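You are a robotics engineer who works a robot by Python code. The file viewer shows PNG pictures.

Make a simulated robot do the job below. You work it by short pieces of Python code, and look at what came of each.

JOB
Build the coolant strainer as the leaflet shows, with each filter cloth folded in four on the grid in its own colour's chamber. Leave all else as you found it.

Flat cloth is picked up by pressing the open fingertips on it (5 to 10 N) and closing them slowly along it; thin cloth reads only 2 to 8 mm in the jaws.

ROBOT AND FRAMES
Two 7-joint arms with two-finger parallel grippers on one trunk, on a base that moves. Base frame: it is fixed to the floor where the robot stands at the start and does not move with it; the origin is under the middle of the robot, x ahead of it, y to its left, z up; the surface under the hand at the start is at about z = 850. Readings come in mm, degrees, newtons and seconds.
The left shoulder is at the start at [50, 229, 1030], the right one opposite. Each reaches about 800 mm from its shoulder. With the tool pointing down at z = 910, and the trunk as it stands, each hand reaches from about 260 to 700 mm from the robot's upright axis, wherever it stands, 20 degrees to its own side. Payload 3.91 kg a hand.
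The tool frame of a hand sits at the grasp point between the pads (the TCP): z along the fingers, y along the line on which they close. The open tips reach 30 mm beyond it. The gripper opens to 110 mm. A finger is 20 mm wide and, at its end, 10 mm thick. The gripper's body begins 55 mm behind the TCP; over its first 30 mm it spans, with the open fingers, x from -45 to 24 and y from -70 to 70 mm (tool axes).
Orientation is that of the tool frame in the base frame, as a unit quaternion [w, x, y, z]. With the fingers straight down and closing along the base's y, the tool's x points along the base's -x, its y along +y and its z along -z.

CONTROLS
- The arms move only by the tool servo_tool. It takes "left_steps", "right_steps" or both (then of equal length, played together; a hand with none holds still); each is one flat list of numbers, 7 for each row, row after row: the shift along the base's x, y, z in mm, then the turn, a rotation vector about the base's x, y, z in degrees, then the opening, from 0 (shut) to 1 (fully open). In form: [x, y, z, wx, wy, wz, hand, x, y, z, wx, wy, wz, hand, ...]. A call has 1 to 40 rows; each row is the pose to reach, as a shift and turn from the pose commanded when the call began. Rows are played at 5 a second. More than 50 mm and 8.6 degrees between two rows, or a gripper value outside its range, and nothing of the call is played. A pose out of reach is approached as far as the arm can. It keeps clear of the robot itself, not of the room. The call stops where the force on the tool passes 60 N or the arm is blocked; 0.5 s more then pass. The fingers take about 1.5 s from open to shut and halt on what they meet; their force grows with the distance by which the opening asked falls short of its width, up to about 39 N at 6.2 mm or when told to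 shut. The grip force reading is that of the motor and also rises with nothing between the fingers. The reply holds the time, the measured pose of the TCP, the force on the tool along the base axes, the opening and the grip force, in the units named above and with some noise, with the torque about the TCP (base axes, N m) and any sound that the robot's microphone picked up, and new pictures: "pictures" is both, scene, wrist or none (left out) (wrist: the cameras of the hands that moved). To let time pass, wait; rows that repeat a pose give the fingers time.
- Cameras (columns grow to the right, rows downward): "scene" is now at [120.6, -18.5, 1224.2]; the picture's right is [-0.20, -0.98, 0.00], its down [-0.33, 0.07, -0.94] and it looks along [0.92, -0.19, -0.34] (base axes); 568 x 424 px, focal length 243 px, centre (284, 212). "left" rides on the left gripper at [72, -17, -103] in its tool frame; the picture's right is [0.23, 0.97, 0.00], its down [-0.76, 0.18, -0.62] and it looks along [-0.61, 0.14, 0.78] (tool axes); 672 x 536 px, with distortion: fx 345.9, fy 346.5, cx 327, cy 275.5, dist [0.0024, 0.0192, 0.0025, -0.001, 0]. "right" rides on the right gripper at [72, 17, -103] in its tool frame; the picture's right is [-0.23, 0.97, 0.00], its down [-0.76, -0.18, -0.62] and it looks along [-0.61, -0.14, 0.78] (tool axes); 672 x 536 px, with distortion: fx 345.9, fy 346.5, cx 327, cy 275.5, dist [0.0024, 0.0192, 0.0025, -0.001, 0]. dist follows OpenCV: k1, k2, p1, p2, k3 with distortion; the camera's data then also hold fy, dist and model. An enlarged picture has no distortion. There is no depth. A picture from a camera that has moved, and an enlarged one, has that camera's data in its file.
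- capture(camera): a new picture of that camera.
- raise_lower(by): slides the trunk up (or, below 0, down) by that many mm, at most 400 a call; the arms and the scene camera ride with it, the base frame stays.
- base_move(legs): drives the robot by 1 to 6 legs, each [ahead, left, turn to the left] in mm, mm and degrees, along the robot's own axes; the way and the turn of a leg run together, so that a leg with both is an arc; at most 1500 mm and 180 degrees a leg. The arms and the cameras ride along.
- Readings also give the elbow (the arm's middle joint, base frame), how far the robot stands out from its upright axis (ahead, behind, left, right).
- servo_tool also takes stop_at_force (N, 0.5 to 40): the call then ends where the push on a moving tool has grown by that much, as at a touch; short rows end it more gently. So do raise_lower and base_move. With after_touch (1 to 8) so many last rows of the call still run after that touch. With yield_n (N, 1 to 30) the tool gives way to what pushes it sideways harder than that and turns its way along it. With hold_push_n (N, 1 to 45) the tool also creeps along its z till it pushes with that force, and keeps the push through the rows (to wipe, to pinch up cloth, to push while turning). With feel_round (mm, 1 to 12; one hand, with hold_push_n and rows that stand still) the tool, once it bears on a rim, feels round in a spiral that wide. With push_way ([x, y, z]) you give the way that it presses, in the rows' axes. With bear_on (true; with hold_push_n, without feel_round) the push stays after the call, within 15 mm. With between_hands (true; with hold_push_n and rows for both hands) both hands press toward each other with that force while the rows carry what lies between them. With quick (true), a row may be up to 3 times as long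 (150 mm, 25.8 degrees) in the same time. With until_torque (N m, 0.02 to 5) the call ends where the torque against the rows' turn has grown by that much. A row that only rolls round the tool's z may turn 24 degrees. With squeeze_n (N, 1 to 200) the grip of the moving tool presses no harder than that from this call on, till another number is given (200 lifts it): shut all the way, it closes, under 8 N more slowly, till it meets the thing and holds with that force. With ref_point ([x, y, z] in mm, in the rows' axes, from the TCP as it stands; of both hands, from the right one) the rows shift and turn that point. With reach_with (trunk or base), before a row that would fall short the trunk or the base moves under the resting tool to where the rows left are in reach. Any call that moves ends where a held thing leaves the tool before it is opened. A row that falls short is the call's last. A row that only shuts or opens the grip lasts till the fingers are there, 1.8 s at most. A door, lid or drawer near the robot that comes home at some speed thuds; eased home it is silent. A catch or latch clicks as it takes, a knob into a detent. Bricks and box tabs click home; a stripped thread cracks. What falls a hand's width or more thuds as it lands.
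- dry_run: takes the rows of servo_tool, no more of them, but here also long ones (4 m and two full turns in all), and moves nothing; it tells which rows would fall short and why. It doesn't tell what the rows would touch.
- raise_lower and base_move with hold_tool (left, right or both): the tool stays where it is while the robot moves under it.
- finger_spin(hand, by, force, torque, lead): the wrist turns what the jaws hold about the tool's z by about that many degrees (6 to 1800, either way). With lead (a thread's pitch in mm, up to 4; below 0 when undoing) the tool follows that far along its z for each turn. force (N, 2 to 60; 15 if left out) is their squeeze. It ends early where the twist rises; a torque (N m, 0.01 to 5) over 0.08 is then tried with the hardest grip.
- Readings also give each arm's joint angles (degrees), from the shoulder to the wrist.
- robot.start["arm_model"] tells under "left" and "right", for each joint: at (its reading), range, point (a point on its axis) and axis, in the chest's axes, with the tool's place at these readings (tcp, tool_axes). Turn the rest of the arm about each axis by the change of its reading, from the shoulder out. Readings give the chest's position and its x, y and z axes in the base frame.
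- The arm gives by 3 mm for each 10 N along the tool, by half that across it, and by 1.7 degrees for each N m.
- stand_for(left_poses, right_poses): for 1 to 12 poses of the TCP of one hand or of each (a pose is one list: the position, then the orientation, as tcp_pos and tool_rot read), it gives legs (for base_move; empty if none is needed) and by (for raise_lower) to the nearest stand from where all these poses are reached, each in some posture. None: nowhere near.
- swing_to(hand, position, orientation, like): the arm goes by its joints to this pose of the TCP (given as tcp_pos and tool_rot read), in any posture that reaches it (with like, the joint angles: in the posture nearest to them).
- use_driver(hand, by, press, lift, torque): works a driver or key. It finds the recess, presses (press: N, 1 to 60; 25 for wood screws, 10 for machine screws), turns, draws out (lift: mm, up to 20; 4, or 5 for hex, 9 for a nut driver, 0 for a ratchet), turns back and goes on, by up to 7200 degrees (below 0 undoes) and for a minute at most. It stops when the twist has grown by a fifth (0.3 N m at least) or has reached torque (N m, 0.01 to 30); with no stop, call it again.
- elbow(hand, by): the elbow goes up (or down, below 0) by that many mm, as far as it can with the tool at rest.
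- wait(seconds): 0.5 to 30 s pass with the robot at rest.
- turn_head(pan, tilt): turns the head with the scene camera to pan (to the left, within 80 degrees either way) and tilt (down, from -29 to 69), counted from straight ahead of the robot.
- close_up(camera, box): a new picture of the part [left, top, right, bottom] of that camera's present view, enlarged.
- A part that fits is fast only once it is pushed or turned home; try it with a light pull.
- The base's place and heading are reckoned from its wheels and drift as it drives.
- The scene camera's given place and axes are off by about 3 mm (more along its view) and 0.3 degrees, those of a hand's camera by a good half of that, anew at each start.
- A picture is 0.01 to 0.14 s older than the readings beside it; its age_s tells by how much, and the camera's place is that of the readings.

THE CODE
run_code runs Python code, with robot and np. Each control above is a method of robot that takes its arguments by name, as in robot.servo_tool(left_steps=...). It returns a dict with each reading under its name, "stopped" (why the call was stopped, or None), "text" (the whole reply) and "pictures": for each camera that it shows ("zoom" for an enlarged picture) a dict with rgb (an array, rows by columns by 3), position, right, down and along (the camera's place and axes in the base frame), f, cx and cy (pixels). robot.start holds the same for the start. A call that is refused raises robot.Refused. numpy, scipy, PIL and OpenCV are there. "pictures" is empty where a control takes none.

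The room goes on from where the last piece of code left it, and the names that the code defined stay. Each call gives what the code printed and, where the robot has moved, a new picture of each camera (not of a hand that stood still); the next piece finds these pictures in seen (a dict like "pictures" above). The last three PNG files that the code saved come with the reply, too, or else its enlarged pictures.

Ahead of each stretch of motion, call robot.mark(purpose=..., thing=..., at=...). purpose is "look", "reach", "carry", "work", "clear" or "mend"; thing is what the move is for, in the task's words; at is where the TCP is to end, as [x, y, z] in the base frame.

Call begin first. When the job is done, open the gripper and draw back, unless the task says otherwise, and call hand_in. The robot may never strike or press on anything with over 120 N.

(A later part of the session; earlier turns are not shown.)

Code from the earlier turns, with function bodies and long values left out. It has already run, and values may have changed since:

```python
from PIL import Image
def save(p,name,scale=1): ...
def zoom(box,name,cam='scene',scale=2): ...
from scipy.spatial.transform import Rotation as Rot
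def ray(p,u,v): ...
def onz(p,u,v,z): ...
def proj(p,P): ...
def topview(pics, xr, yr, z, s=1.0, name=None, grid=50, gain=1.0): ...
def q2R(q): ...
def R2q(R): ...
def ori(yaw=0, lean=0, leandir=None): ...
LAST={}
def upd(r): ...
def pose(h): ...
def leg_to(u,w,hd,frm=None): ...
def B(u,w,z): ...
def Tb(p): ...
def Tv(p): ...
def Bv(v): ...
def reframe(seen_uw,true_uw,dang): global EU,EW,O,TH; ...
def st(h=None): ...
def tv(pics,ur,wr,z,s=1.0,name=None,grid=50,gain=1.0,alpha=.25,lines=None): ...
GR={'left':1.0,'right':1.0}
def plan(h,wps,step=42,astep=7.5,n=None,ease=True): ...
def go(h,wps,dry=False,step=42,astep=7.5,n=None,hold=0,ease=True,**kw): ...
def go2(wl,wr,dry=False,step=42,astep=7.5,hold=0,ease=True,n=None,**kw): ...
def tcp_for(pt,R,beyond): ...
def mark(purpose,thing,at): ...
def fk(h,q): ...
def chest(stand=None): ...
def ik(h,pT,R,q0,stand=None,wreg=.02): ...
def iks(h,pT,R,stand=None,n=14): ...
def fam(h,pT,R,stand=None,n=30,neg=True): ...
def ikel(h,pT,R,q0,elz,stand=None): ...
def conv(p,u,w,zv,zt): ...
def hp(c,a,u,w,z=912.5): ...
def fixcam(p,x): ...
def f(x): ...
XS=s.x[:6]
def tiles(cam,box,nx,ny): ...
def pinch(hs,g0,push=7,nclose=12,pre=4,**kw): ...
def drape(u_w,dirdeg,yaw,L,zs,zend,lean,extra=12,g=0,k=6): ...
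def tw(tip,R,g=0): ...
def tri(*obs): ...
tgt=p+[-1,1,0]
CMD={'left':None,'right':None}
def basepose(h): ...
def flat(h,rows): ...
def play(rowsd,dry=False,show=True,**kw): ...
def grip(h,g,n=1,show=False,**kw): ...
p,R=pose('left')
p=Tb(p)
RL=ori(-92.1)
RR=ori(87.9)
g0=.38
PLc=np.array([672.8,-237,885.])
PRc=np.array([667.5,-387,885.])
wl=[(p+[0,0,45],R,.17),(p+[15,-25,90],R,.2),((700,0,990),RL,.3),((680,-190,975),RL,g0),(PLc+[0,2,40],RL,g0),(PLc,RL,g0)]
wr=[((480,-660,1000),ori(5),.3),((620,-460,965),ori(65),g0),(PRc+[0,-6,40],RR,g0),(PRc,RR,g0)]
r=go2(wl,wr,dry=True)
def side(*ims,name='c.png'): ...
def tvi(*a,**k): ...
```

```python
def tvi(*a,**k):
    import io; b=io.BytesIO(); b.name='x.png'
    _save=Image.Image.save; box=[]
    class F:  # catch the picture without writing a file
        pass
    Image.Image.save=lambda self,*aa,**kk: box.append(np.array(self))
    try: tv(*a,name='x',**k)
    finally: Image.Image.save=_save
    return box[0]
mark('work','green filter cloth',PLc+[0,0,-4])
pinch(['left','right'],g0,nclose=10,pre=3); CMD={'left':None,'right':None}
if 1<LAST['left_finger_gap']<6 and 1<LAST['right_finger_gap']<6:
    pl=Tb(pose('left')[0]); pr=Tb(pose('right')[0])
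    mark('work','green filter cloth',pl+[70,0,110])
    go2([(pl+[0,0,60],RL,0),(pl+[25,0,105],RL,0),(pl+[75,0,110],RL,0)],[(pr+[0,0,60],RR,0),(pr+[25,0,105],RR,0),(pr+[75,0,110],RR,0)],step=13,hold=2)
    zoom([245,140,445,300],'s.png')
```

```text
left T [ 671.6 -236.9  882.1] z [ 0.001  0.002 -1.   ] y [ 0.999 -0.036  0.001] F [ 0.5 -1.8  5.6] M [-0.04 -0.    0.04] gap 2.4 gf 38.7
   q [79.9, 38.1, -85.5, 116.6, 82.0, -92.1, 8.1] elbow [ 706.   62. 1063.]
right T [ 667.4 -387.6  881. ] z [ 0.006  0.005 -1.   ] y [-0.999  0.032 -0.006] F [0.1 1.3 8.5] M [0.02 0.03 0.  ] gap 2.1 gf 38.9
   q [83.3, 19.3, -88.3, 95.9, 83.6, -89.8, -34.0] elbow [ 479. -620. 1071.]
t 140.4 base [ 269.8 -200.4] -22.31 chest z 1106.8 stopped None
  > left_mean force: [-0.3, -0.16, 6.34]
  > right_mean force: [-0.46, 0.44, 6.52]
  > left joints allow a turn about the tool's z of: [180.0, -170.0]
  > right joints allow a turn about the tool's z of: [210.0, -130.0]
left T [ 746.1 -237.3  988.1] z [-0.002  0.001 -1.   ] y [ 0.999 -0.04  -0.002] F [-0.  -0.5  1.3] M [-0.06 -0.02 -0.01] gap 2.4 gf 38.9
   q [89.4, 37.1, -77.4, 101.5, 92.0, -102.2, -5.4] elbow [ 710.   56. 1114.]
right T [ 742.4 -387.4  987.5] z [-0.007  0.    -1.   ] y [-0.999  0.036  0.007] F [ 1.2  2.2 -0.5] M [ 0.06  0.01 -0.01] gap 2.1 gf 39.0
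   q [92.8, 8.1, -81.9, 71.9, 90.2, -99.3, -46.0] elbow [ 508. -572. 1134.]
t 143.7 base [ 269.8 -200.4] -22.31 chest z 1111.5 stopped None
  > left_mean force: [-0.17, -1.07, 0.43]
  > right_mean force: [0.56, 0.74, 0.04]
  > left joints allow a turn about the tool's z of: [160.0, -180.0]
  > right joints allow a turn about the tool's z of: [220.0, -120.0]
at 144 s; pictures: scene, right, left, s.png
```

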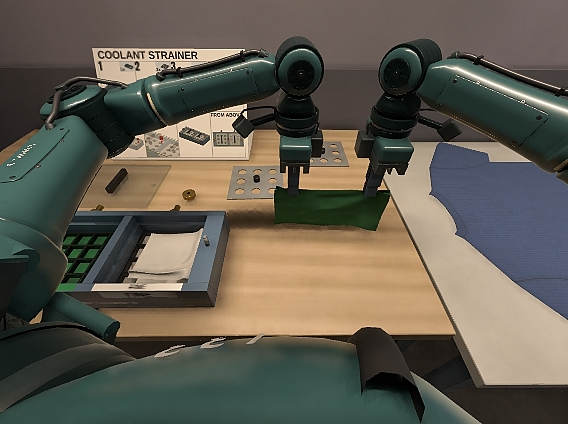

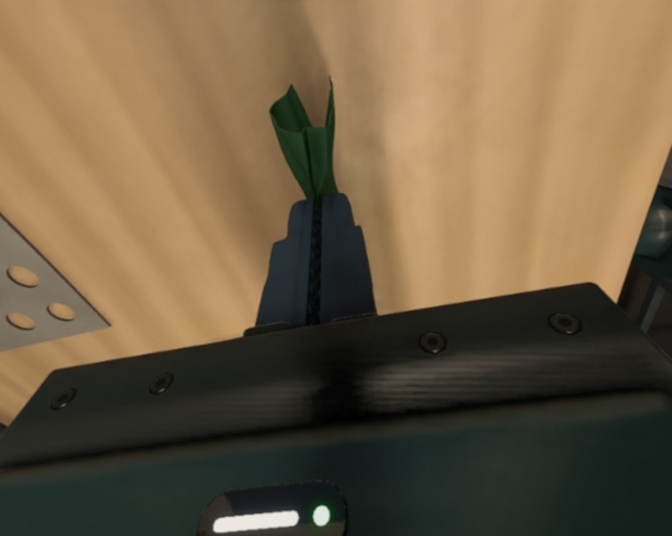

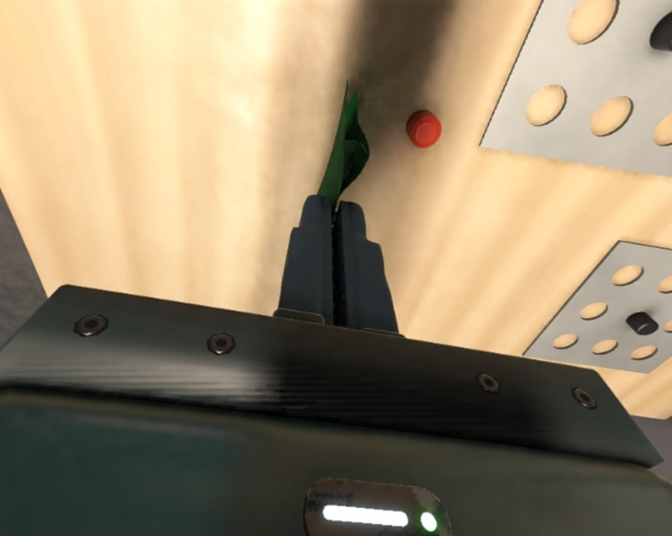

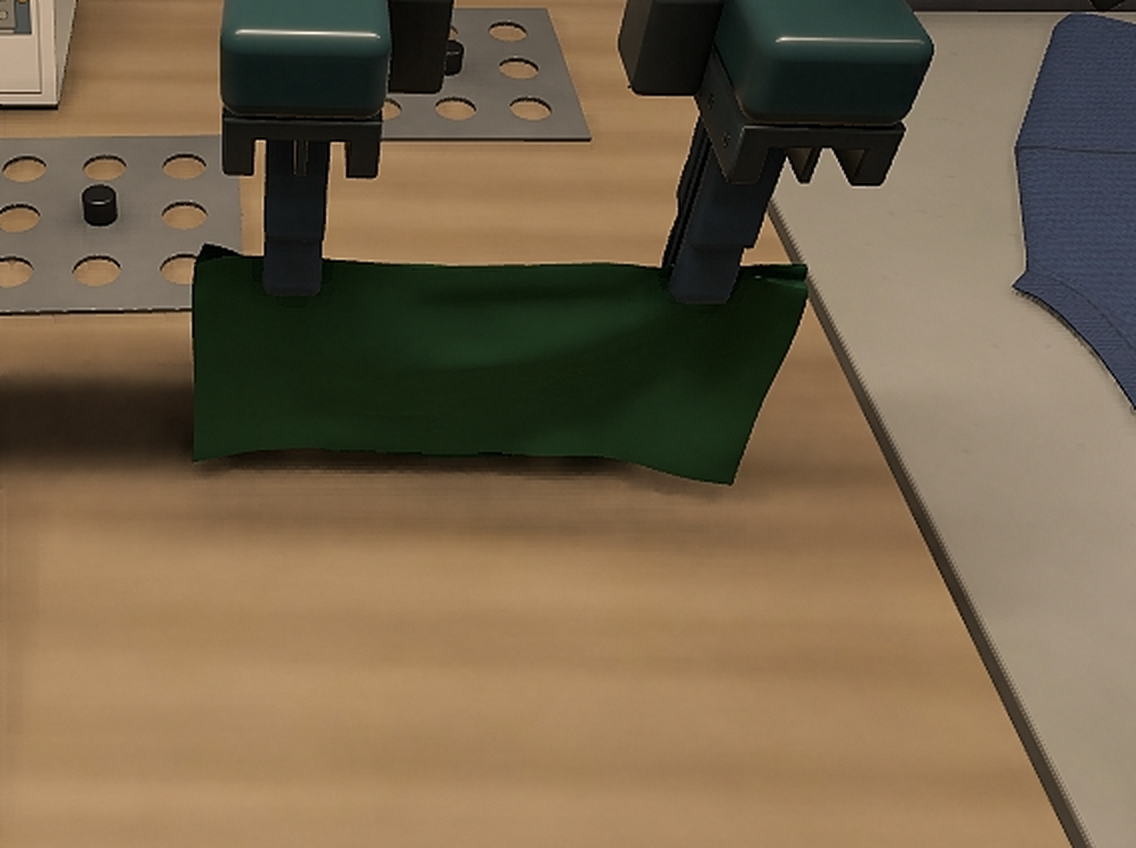

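```python
sl=np.array([750.,-237.5]); sr=np.array([744.6,-387.])
wl=[([sl[0],sl[1],982],RL,0)]+drape(sl,177.9,-92.1,97,947,861,40)
wr=[([sr[0],sr[1],982],RR,0)]+drape(sr,177.9,87.9,97,947,861,40)
r=go2(wl+[(wl[-1][0]+[-32,0,14],wl[-1][1],0)],wr+[(wr[-1][0]+[-32,0,14],wr[-1][1],0)],step=14,astep=4,dry=True)
if 'every row' in r['text']:
    mark('work','green filter cloth',wl[-1][0])
    go2(wl,wr,step=12,astep=4,hold=1)
```

```text
DRY every row is in reach
left T [ 622.4 -234.4  881.8] z [ 0.641 -0.019 -0.768] y [ 0.767 -0.031  0.641] F [-0.8 -0.2  0. ] M [ 0.01  0.05 -0.02] gap 2.4 gf 39.0
   q [91.7, 19.9, -112.3, 137.8, 49.3, -105.6, 49.8] elbow [ 715.  -36. 1115.]
right T [ 618.3 -382.5  884. ] z [ 0.639 -0.023 -0.769] y [-0.768  0.032 -0.639] F [ 0.6  0.2 -0.3] M [ 0.01  0.05 -0.01] gap 2.2 gf 38.6
   q [79.4, 32.2, -98.9, 132.8, 33.8, -81.4, -3.1] elbow [ 424. -670. 1059.]
t 148.3 base [ 269.8 -200.3] -22.31 chest z 1111.3 stopped None
  > left joints allow a turn about the tool's z of: [250.0, -130.0]
  > right joints allow a turn about the tool's z of: [240.0, -230.0]
at 148 s; pictures: scene, right, left
```

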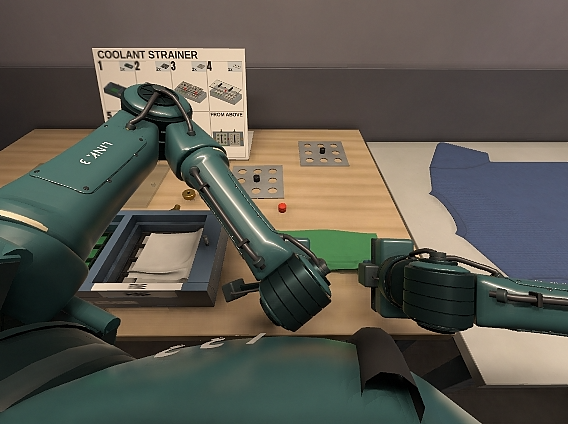

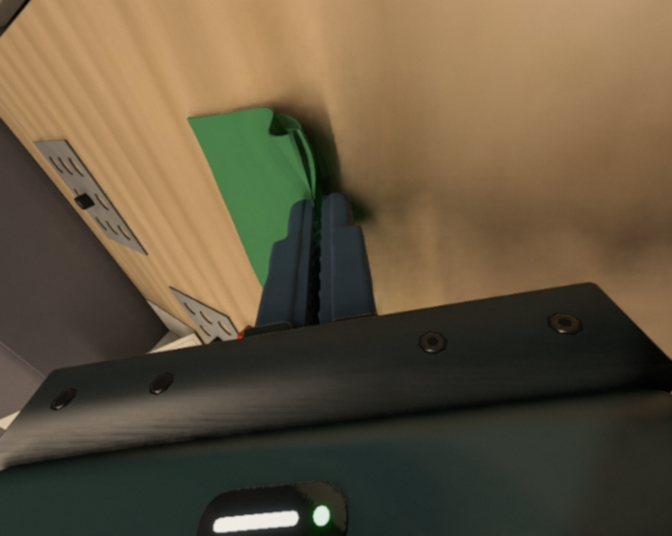

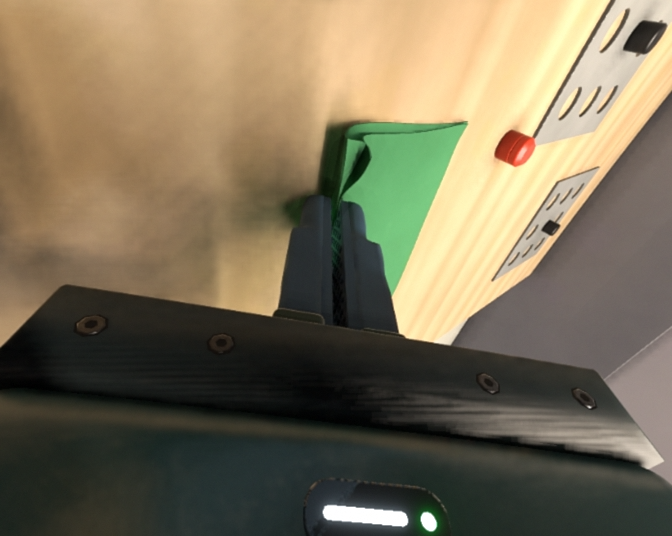

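```python
pl,Rl=pose('left'); pr,Rr=pose('right'); pl=Tb(pl); pr=Tb(pr)
wl=[(pl+[-30,0,50],ori(-84,28,0),.2),((645,-275,965),ori(-38,10,0),.36),((680,-311,960),ori(-2),.42)]
wr=[(pr+[-40,-18,55],ori(80,30,0),.2),((540,-620,1000),ori(-20),.4)]
mark('clear','green filter cloth',pl+[-32,0,12])
go2([(pl+[0,0,3],Rl,.13)],[(pr+[0,0,3],Rr,.13)],n=2,show=False)
go2([(pl+[-32,0,12],Rl,.13)],[(pr+[-32,0,12],Rr,.13)],step=10,show=False)
r=go2(wl,wr,dry=True)
if 'every row' in r['text']:
    mark('reach','green filter cloth',(680,-311,960))
    go2(wl,wr,hold=1)
    zoom([255,195,415,310],'s.png')
    TL=tiles('left',[0,0,672,340],2,1)
    tv(TL,(590,800),(-450,-170),853,3.5,'t.png',grid=20,gain=1.3)
```

```text
DRY every row is in reach
left T [ 680.1 -312.5  958.8] z [-0.002 -0.002 -1.   ] y [ 0.033  0.999 -0.002] F [ 0.7 -0.8 -0.2] M [ 0.02 -0.02 -0.03] gap 45.5 gf 0.0
   q [97.8, 24.6, -92.7, 102.7, 97.1, -88.9, 98.2] elbow [ 714.  -11. 1150.]
right T [ 540.3 -620.9  997.8] z [-0.002  0.008 -1.   ] y [0.348 0.938 0.007] F [0.2 0.4 0.9] M [-0.03  0.04 -0.01] gap 43.4 gf 0.0
   q [86.6, 63.5, -71.5, 113.1, 95.3, -104.7, 48.2] elbow [ 275. -738. 1110.]
t 154.7 base [ 269.8 -200.4] -22.31 chest z 1112.0 stopped None
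  > left joints allow a turn about the tool's z of: [270.0, -70.0]
  > right joints allow a turn about the tool's z of: [120.0, -220.0]
at 155 s; pictures: scene, right, left, s.png, t.png
```

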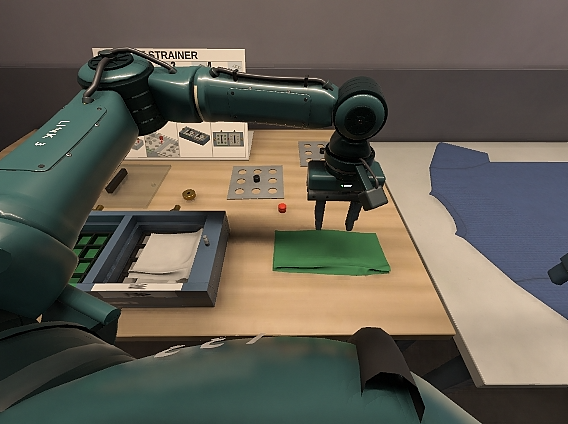

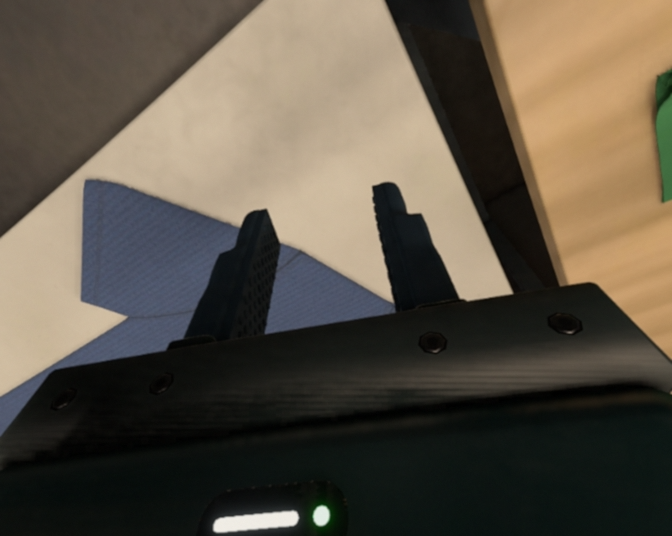

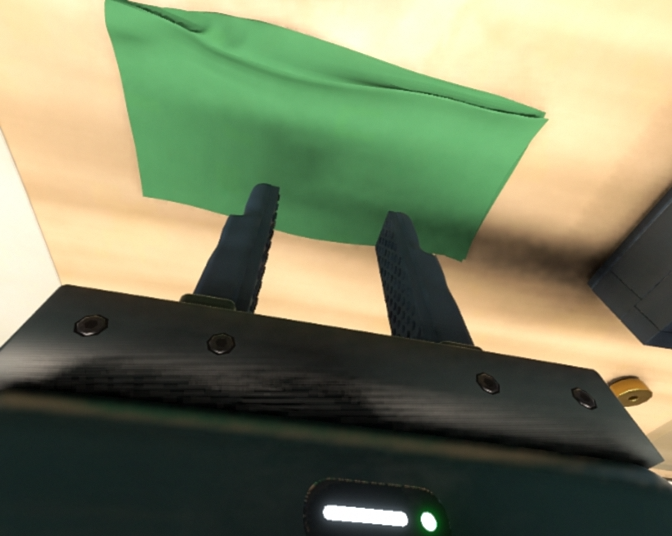

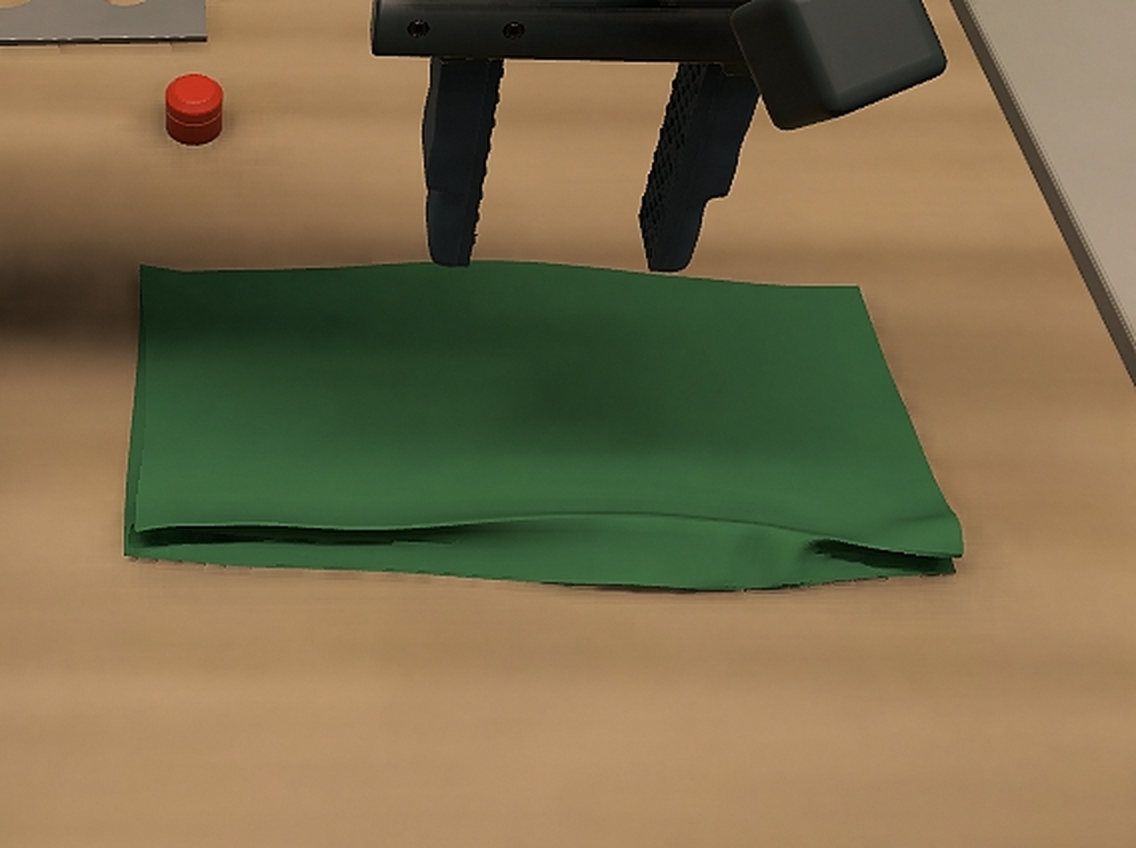

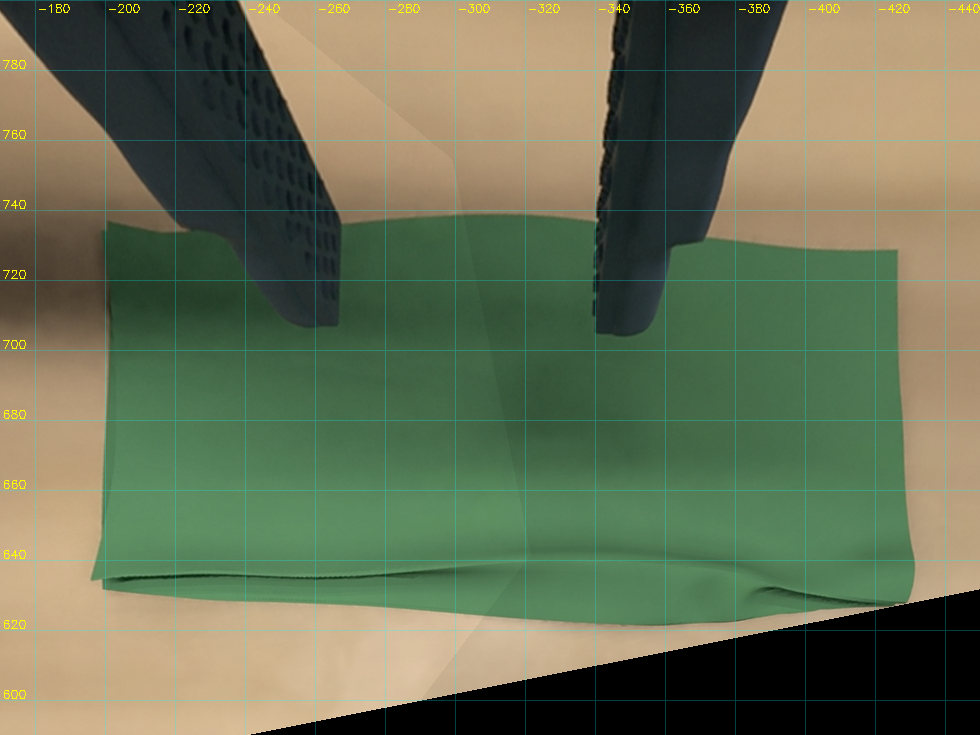

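```python
R2=ori(-.5); g0=.42
P2=np.array([680,-313.3,885.5])
go('left',[(P2,R2,g0)],step=22,hold=1,show=False)
mark('work','green filter cloth',P2+[0,0,-4])
pinch(['left'],g0,push=8); CMD['left']=None
zoom([270,205,400,300],'s.png');
```

```text
left T [ 679.6 -313.8  882.4] z [ 0.001 -0.006 -1.   ] y [ 0.014  1.    -0.006] F [-1.4 -0.1  8.6] M [-0.01  0.03  0.01] gap 3.0 gf 24.4
   q [91.4, 23.9, -99.0, 102.5, 89.3, -81.3, 100.2] elbow [ 716.  -16. 1115.]
t 160.3 base [ 269.8 -200.4] -22.31 chest z 1111.8 stopped None
  > left_mean force: [0.03, 0.4, 7.77]
  > right_mean force: [0.0, -0.07, -0.09]
  > left joints allow a turn about the tool's z of: [270.0, -70.0]
at 160 s; pictures: scene, left, s.png
```

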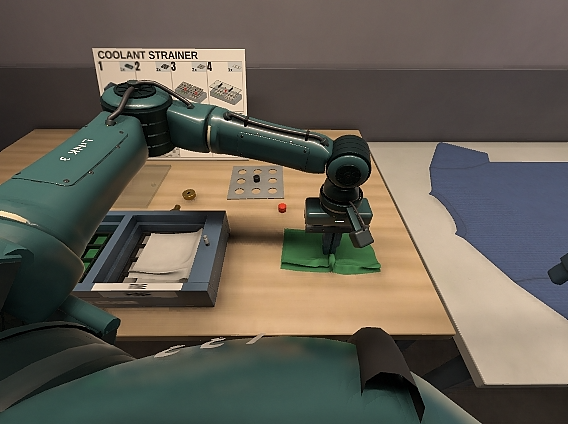

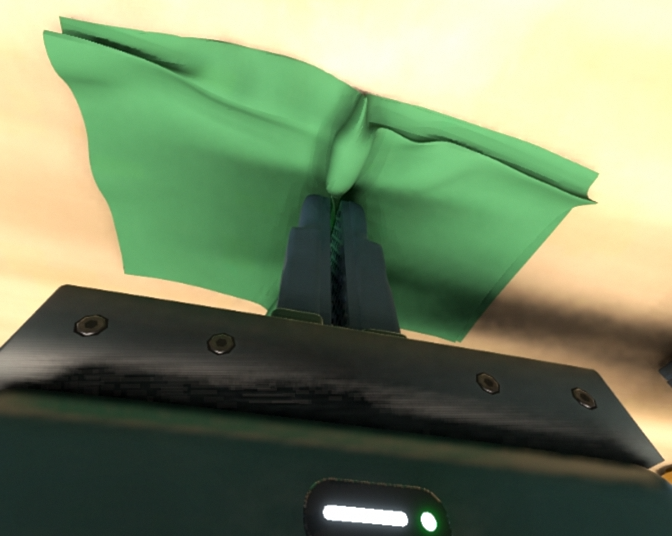

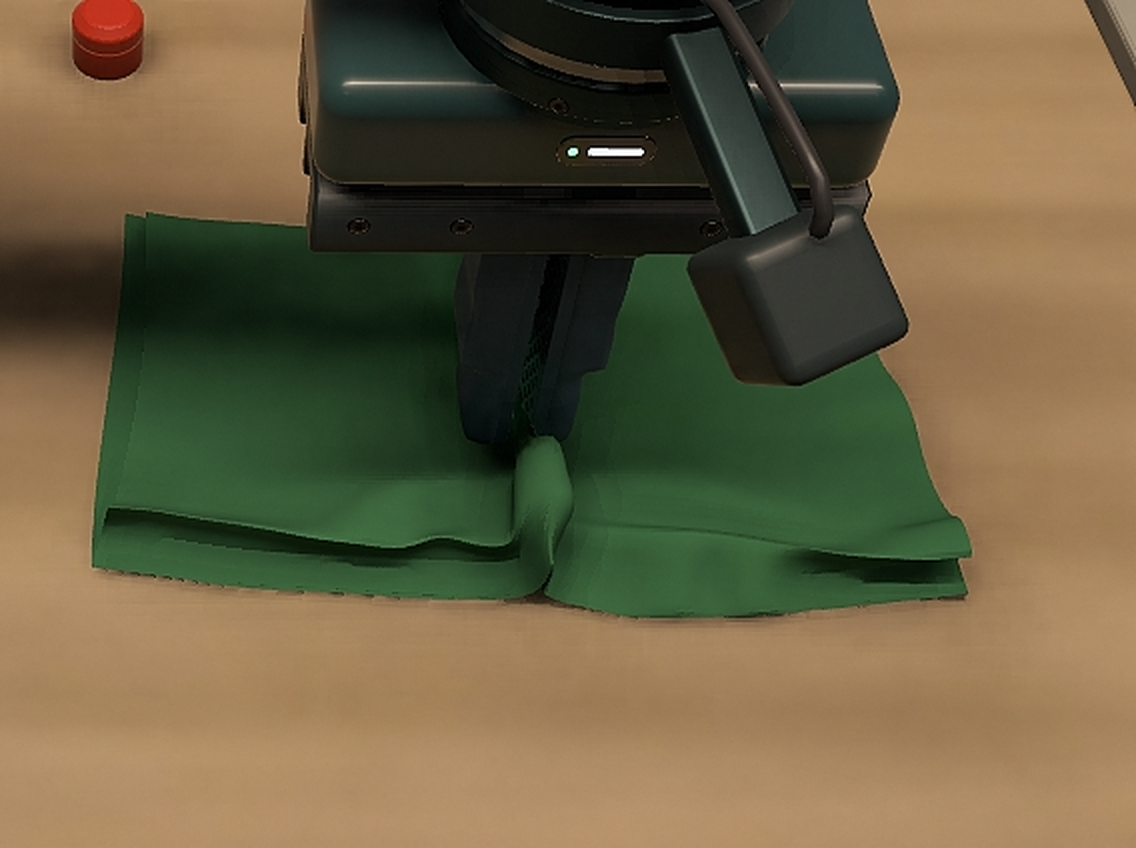

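```python
pl,Rl=pose('left'); pl=Tb(pl)
mark('work','green filter cloth',pl+[0,0,115])
rows=[(pl+[0,0,1.5],Rl,0),(pl+[0,0,2.5],Rl,0)]+plan('left',[(pl+[0,0,115],Rl,0)],step=11)
play({'left':rows+[rows[-1]]*2})
zoom([265,160,405,290],'s.png');
```

```text
left T [ 681.3 -310.4  994.1] z [ 0.  0. -1.] y [0.013 1.    0.   ] F [-0.5 -0.8 -0.5] M [0.02 0.02 0.01] gap 3.0 gf 23.7
   q [100.8, 24.5, -89.8, 101.6, 100.5, -92.6, 99.0] elbow [ 711.  -11. 1167.]
t 163.6 base [ 269.8 -200.4] -22.31 chest z 1111.7 stopped None
  > left_mean force: [0.24, -0.06, -0.3]
  > right_mean force: [-0.29, -0.14, 0.25]
  > left joints allow a turn about the tool's z of: [270.0, -70.0]
at 164 s; pictures: scene, left, s.png
```

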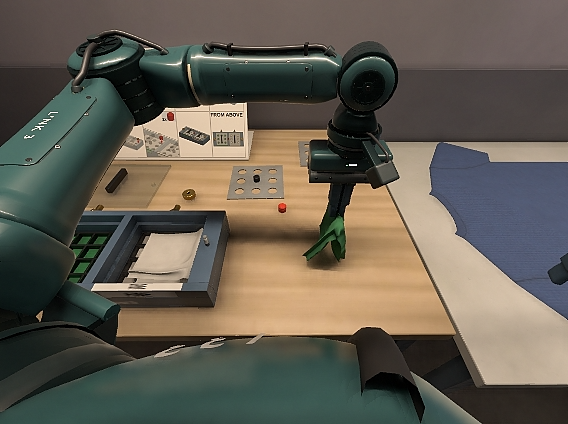

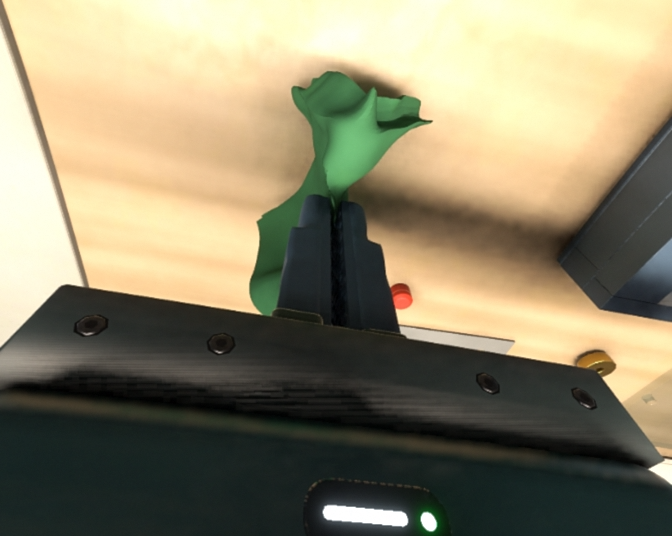

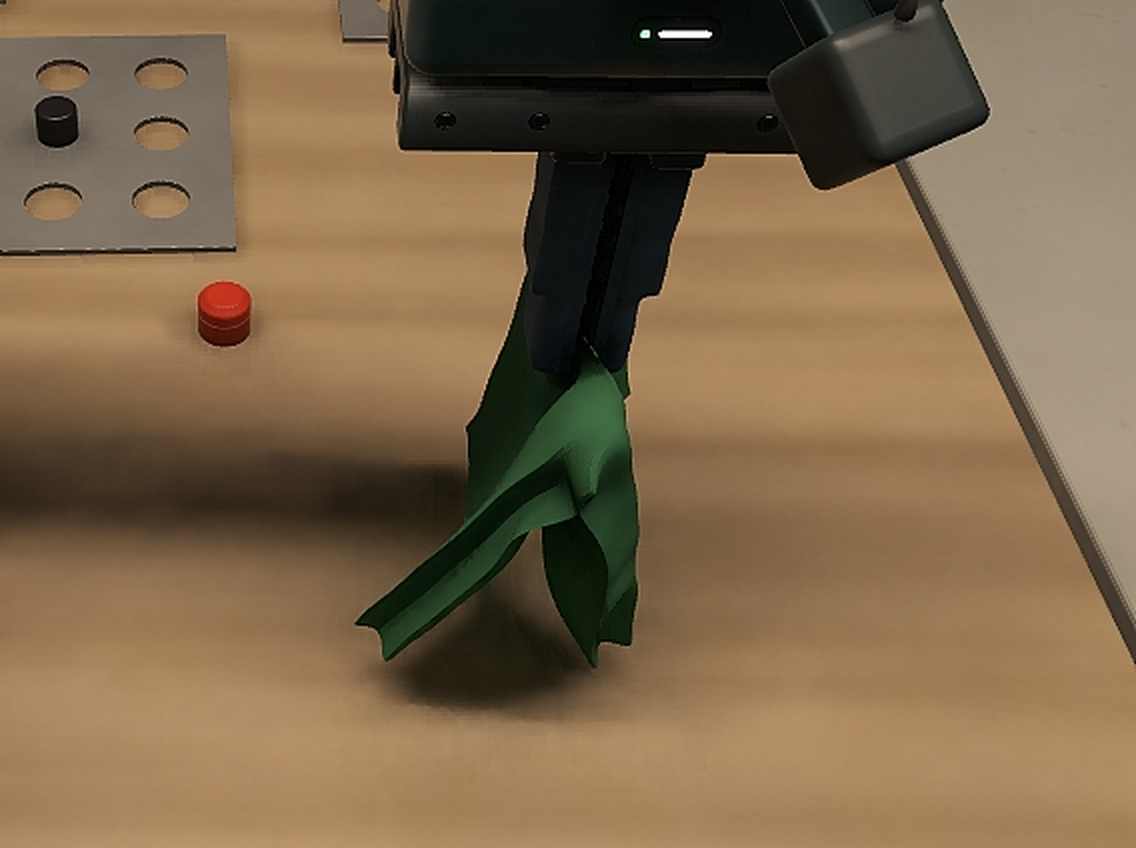

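```python
zs=fixcam(robot.close_up(camera='scene',box=[265,160,405,290])['pictures']['zoom'],XS); pl_=seen['left']
print(zs['rgb'].shape, Tb(pose('left')[0]))
print('lead top',tri((zs,178.5,311.5),(pl_,431,122)))
print('lead low',tri((zs,193.5,329),(pl_,419,99)))
print('trail a',tri((zs,297.5,333),(pl_,326,72)))
print('trail b',tri((zs,315,321),(pl_,294,88)))
print('ridge near',tri((zs,295,248),(pl_,374,89)))
print('far trail',tri((zs,314,196),(pl_,258,221)))
zoom([230,40,450,330],'z.png',cam='left',scale=1.5);
```

```text
(424, 568, 3) [ 681.34646759 -310.39748709  994.1       ]
lead top (array([ 650.4, -255.4,  877.6]), np.float64(0.5))
lead low (array([ 641.6, -264.7,  871.3]), np.float64(0.3))
trail a (array([ 638.4, -323.4,  873.8]), np.float64(2.1))
trail b (array([ 652.6, -339.1,  864.2]), np.float64(1.0))
ridge near (array([ 628.1, -307.2,  963.1]), np.float64(0.5))
far trail (array([ 731.3, -348.4,  891.7]), np.float64(0.6))
at 164 s; pictures: z.png
```

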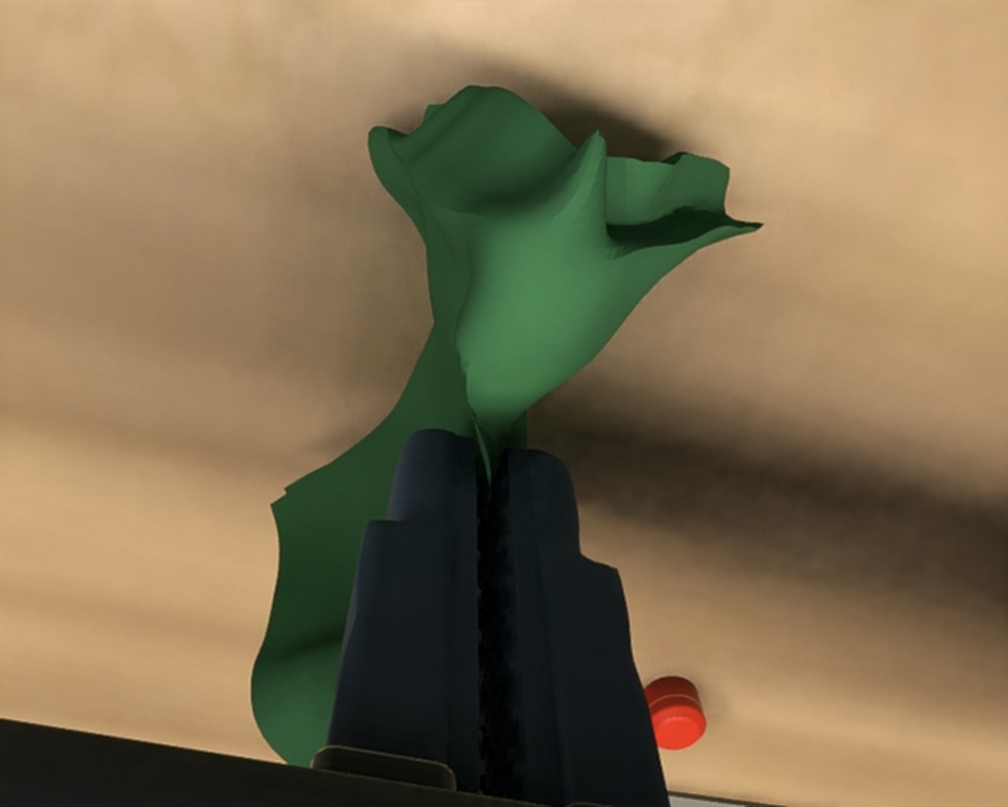

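```python
Uc=648.5
w=[tw((712,-235,1022),ori(0)),tw((745,-90,1036),ori(0)),tw((690,0,1022),ori(0)),tw((Uc,24,996),ori(0))]
w2=[tw((Uc,52,988),ori(0)),tw((Uc,106,968),ori(0)),tw((Uc,160,933),ori(0,8,-90)),tw((Uc,203,905),ori(0,17,-90)),tw((Uc,221,893),ori(0,22,-90))]
r=go('left',w+w2,step=30,dry=True)
if 'every row' in r['text']:
    mark('carry','green filter cloth',w[-1][0])
    go('left',w,step=25,astep=6,hold=3)
    zoom([40,130,240,310],'s.png')
```

```text
DRY every row is in reach
left T [ 645.3   20.7 1024.9] z [ 0.  0. -1.] y [0.004 1.    0.   ] F [ 0.4 -0.5  0.5] M [ 0.02 -0.02  0.  ] gap 3.0 gf 23.7
   q [105.5, 92.6, -79.8, 136.5, 108.7, -107.9, 68.8] elbow [ 528.  279. 1115.]
t 168.1 base [ 269.8 -200.4] -22.31 chest z 1112.5 stopped None
  > left_mean force: [0.15, 0.08, -0.43]
  > right_mean force: [-0.08, -0.15, 0.22]
  > left joints allow a turn about the tool's z of: [240.0, -100.0]
at 169 s; pictures: scene, left, s.png
```

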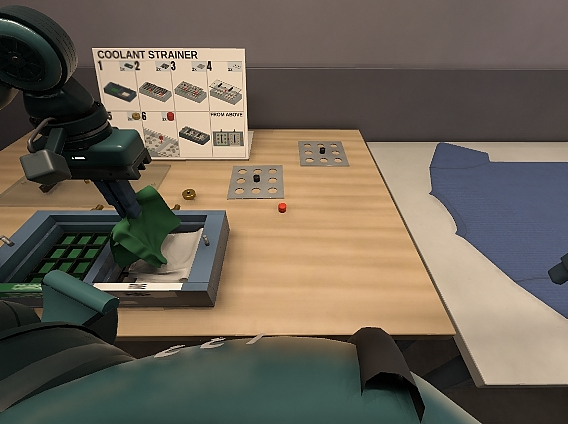

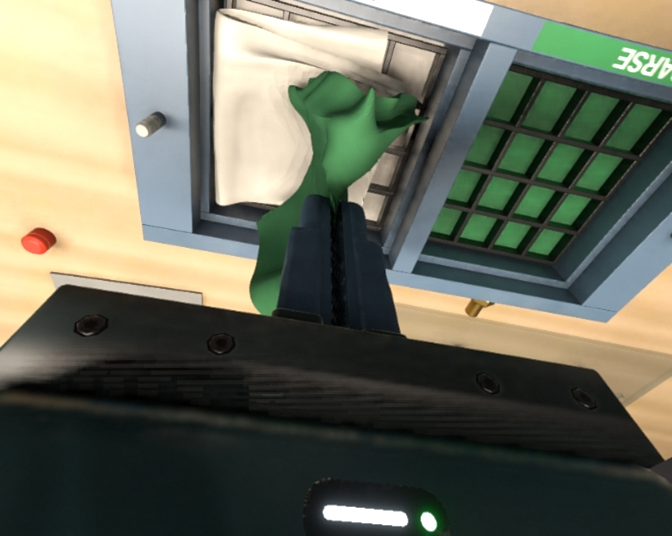

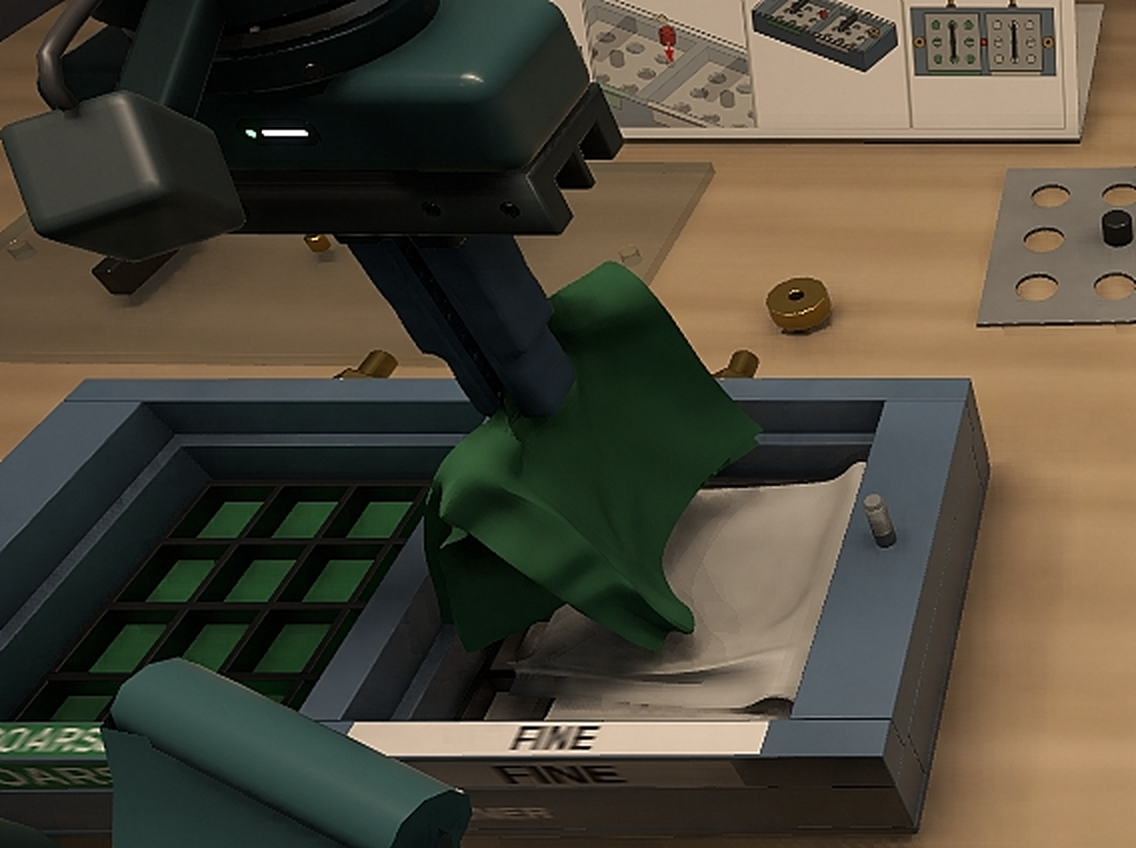

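```python
mark('carry','green filter cloth',w2[-1][0])
go('left',w2,step=9,astep=3,hold=2)
zoom([0,200,150,310],'s.png')
tv(tiles('left',[60,0,600,300],2,1),(560,750),(90,280),876,5,'t.png',grid=20,gain=1.3);
```

```text
left T [649.3 232.4 920.9] z [-0.002 -0.375 -0.927] y [-0.004  0.927 -0.375] F [-0.1 -0.  -0.1] M [0.06 0.01 0.02] gap 3.0 gf 24.2
   q [100.1, 126.8, -96.4, 106.9, 106.7, -92.3, 3.7] elbow [ 351.  301. 1083.]
t 174.6 base [ 269.8 -200.4] -22.31 chest z 1113.9 stopped None
  > left_mean force: [0.14, 0.15, 0.2]
  > right_mean force: [-0.11, -0.06, -0.13]
  > left joints allow a turn about the tool's z of: [180.0, -200.0]
at 175 s; pictures: scene, left, s.png, t.png
```

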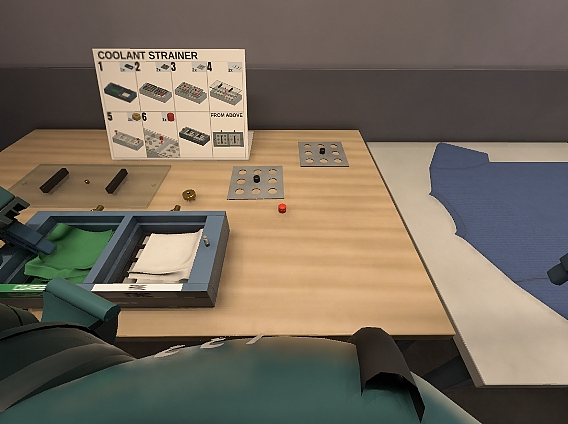

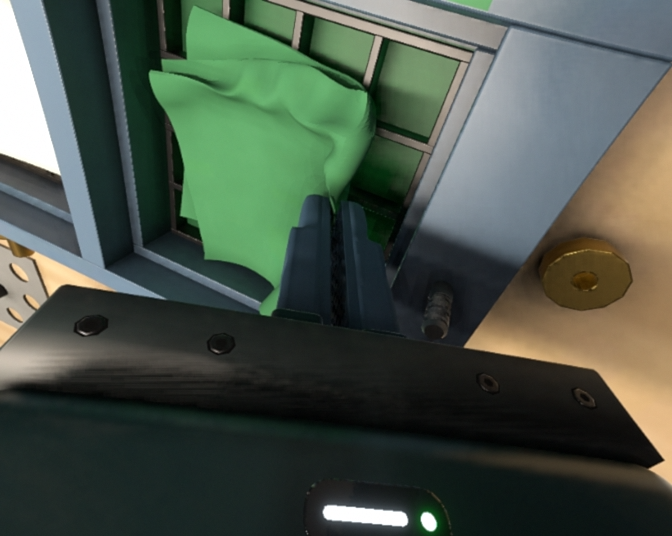

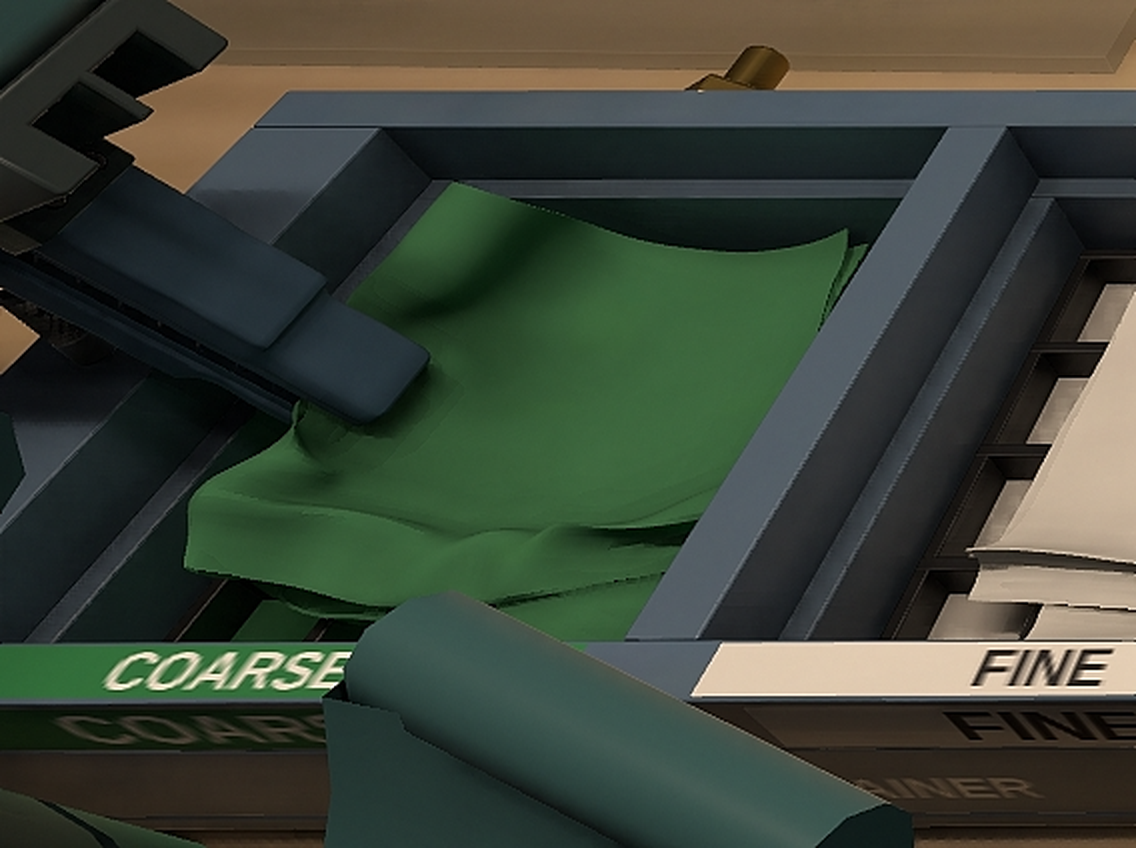

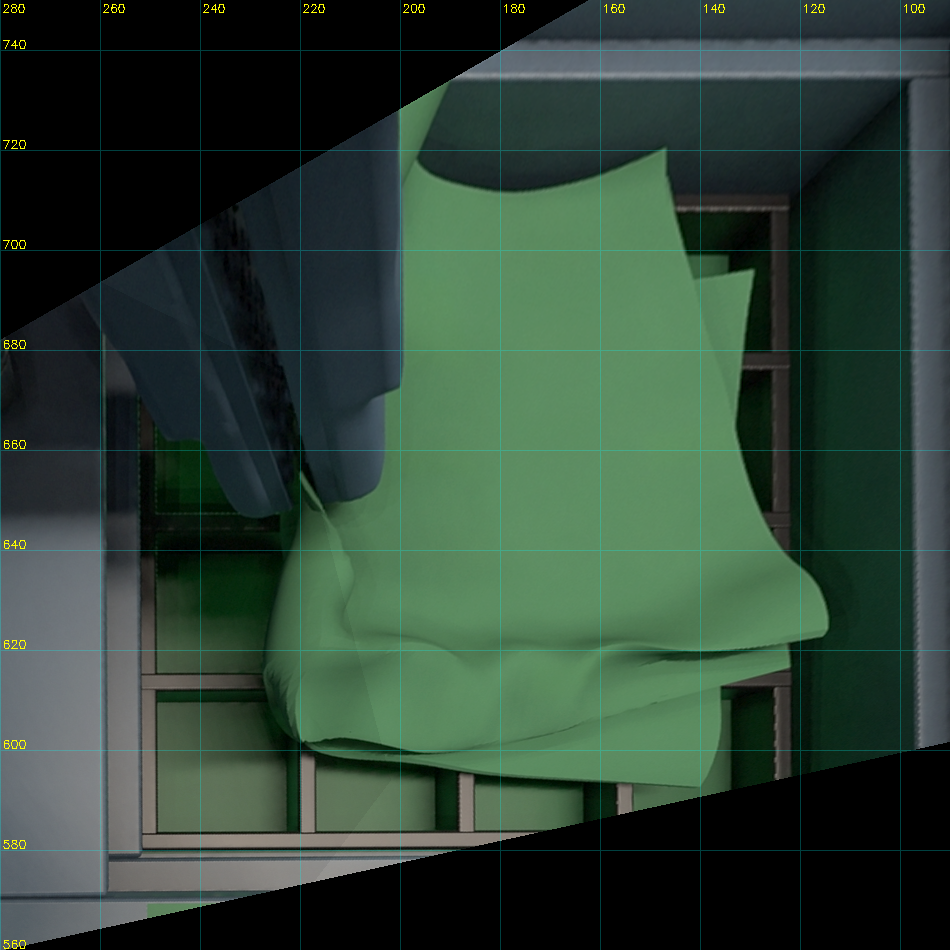

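```python
Re=ori(0,22,-90); Uc=645.5
mark('clear','green filter cloth',(640,245,1030))
go('left',[tw((Uc,224,886),Re,0)],n=2,show=False)
grip('left',.12,n=2)
go('left',[tw((Uc,235,916),Re,.12),tw((Uc,243,955),ori(0,14,-90),.15),tw((635,235,1000),ori(0),.2)],step=14,hold=1)
zoom([0,200,150,310],'s.png')
tv(tiles('left',[60,0,600,300],2,1),(560,750),(90,280),876,5,'t.png',grid=20,gain=1.3);
```

```text
left T [ 631.9  234.3 1030.9] z [ 0.008  0.001 -1.   ] y [-0.004  1.     0.001] F [ 0.5  0.2 -0.4] M [-0.02  0.02  0.02] gap 22.4 gf 0.0
   q [77.2, 128.0, -63.2, 117.9, 104.9, -100.5, 15.4] elbow [ 345.  293. 1160.]
t 178.7 base [ 269.8 -200.4] -22.31 chest z 1111.7 stopped None
  > left joints allow a turn about the tool's z of: [190.0, -170.0]
at 179 s; pictures: scene, left, s.png, t.png
```

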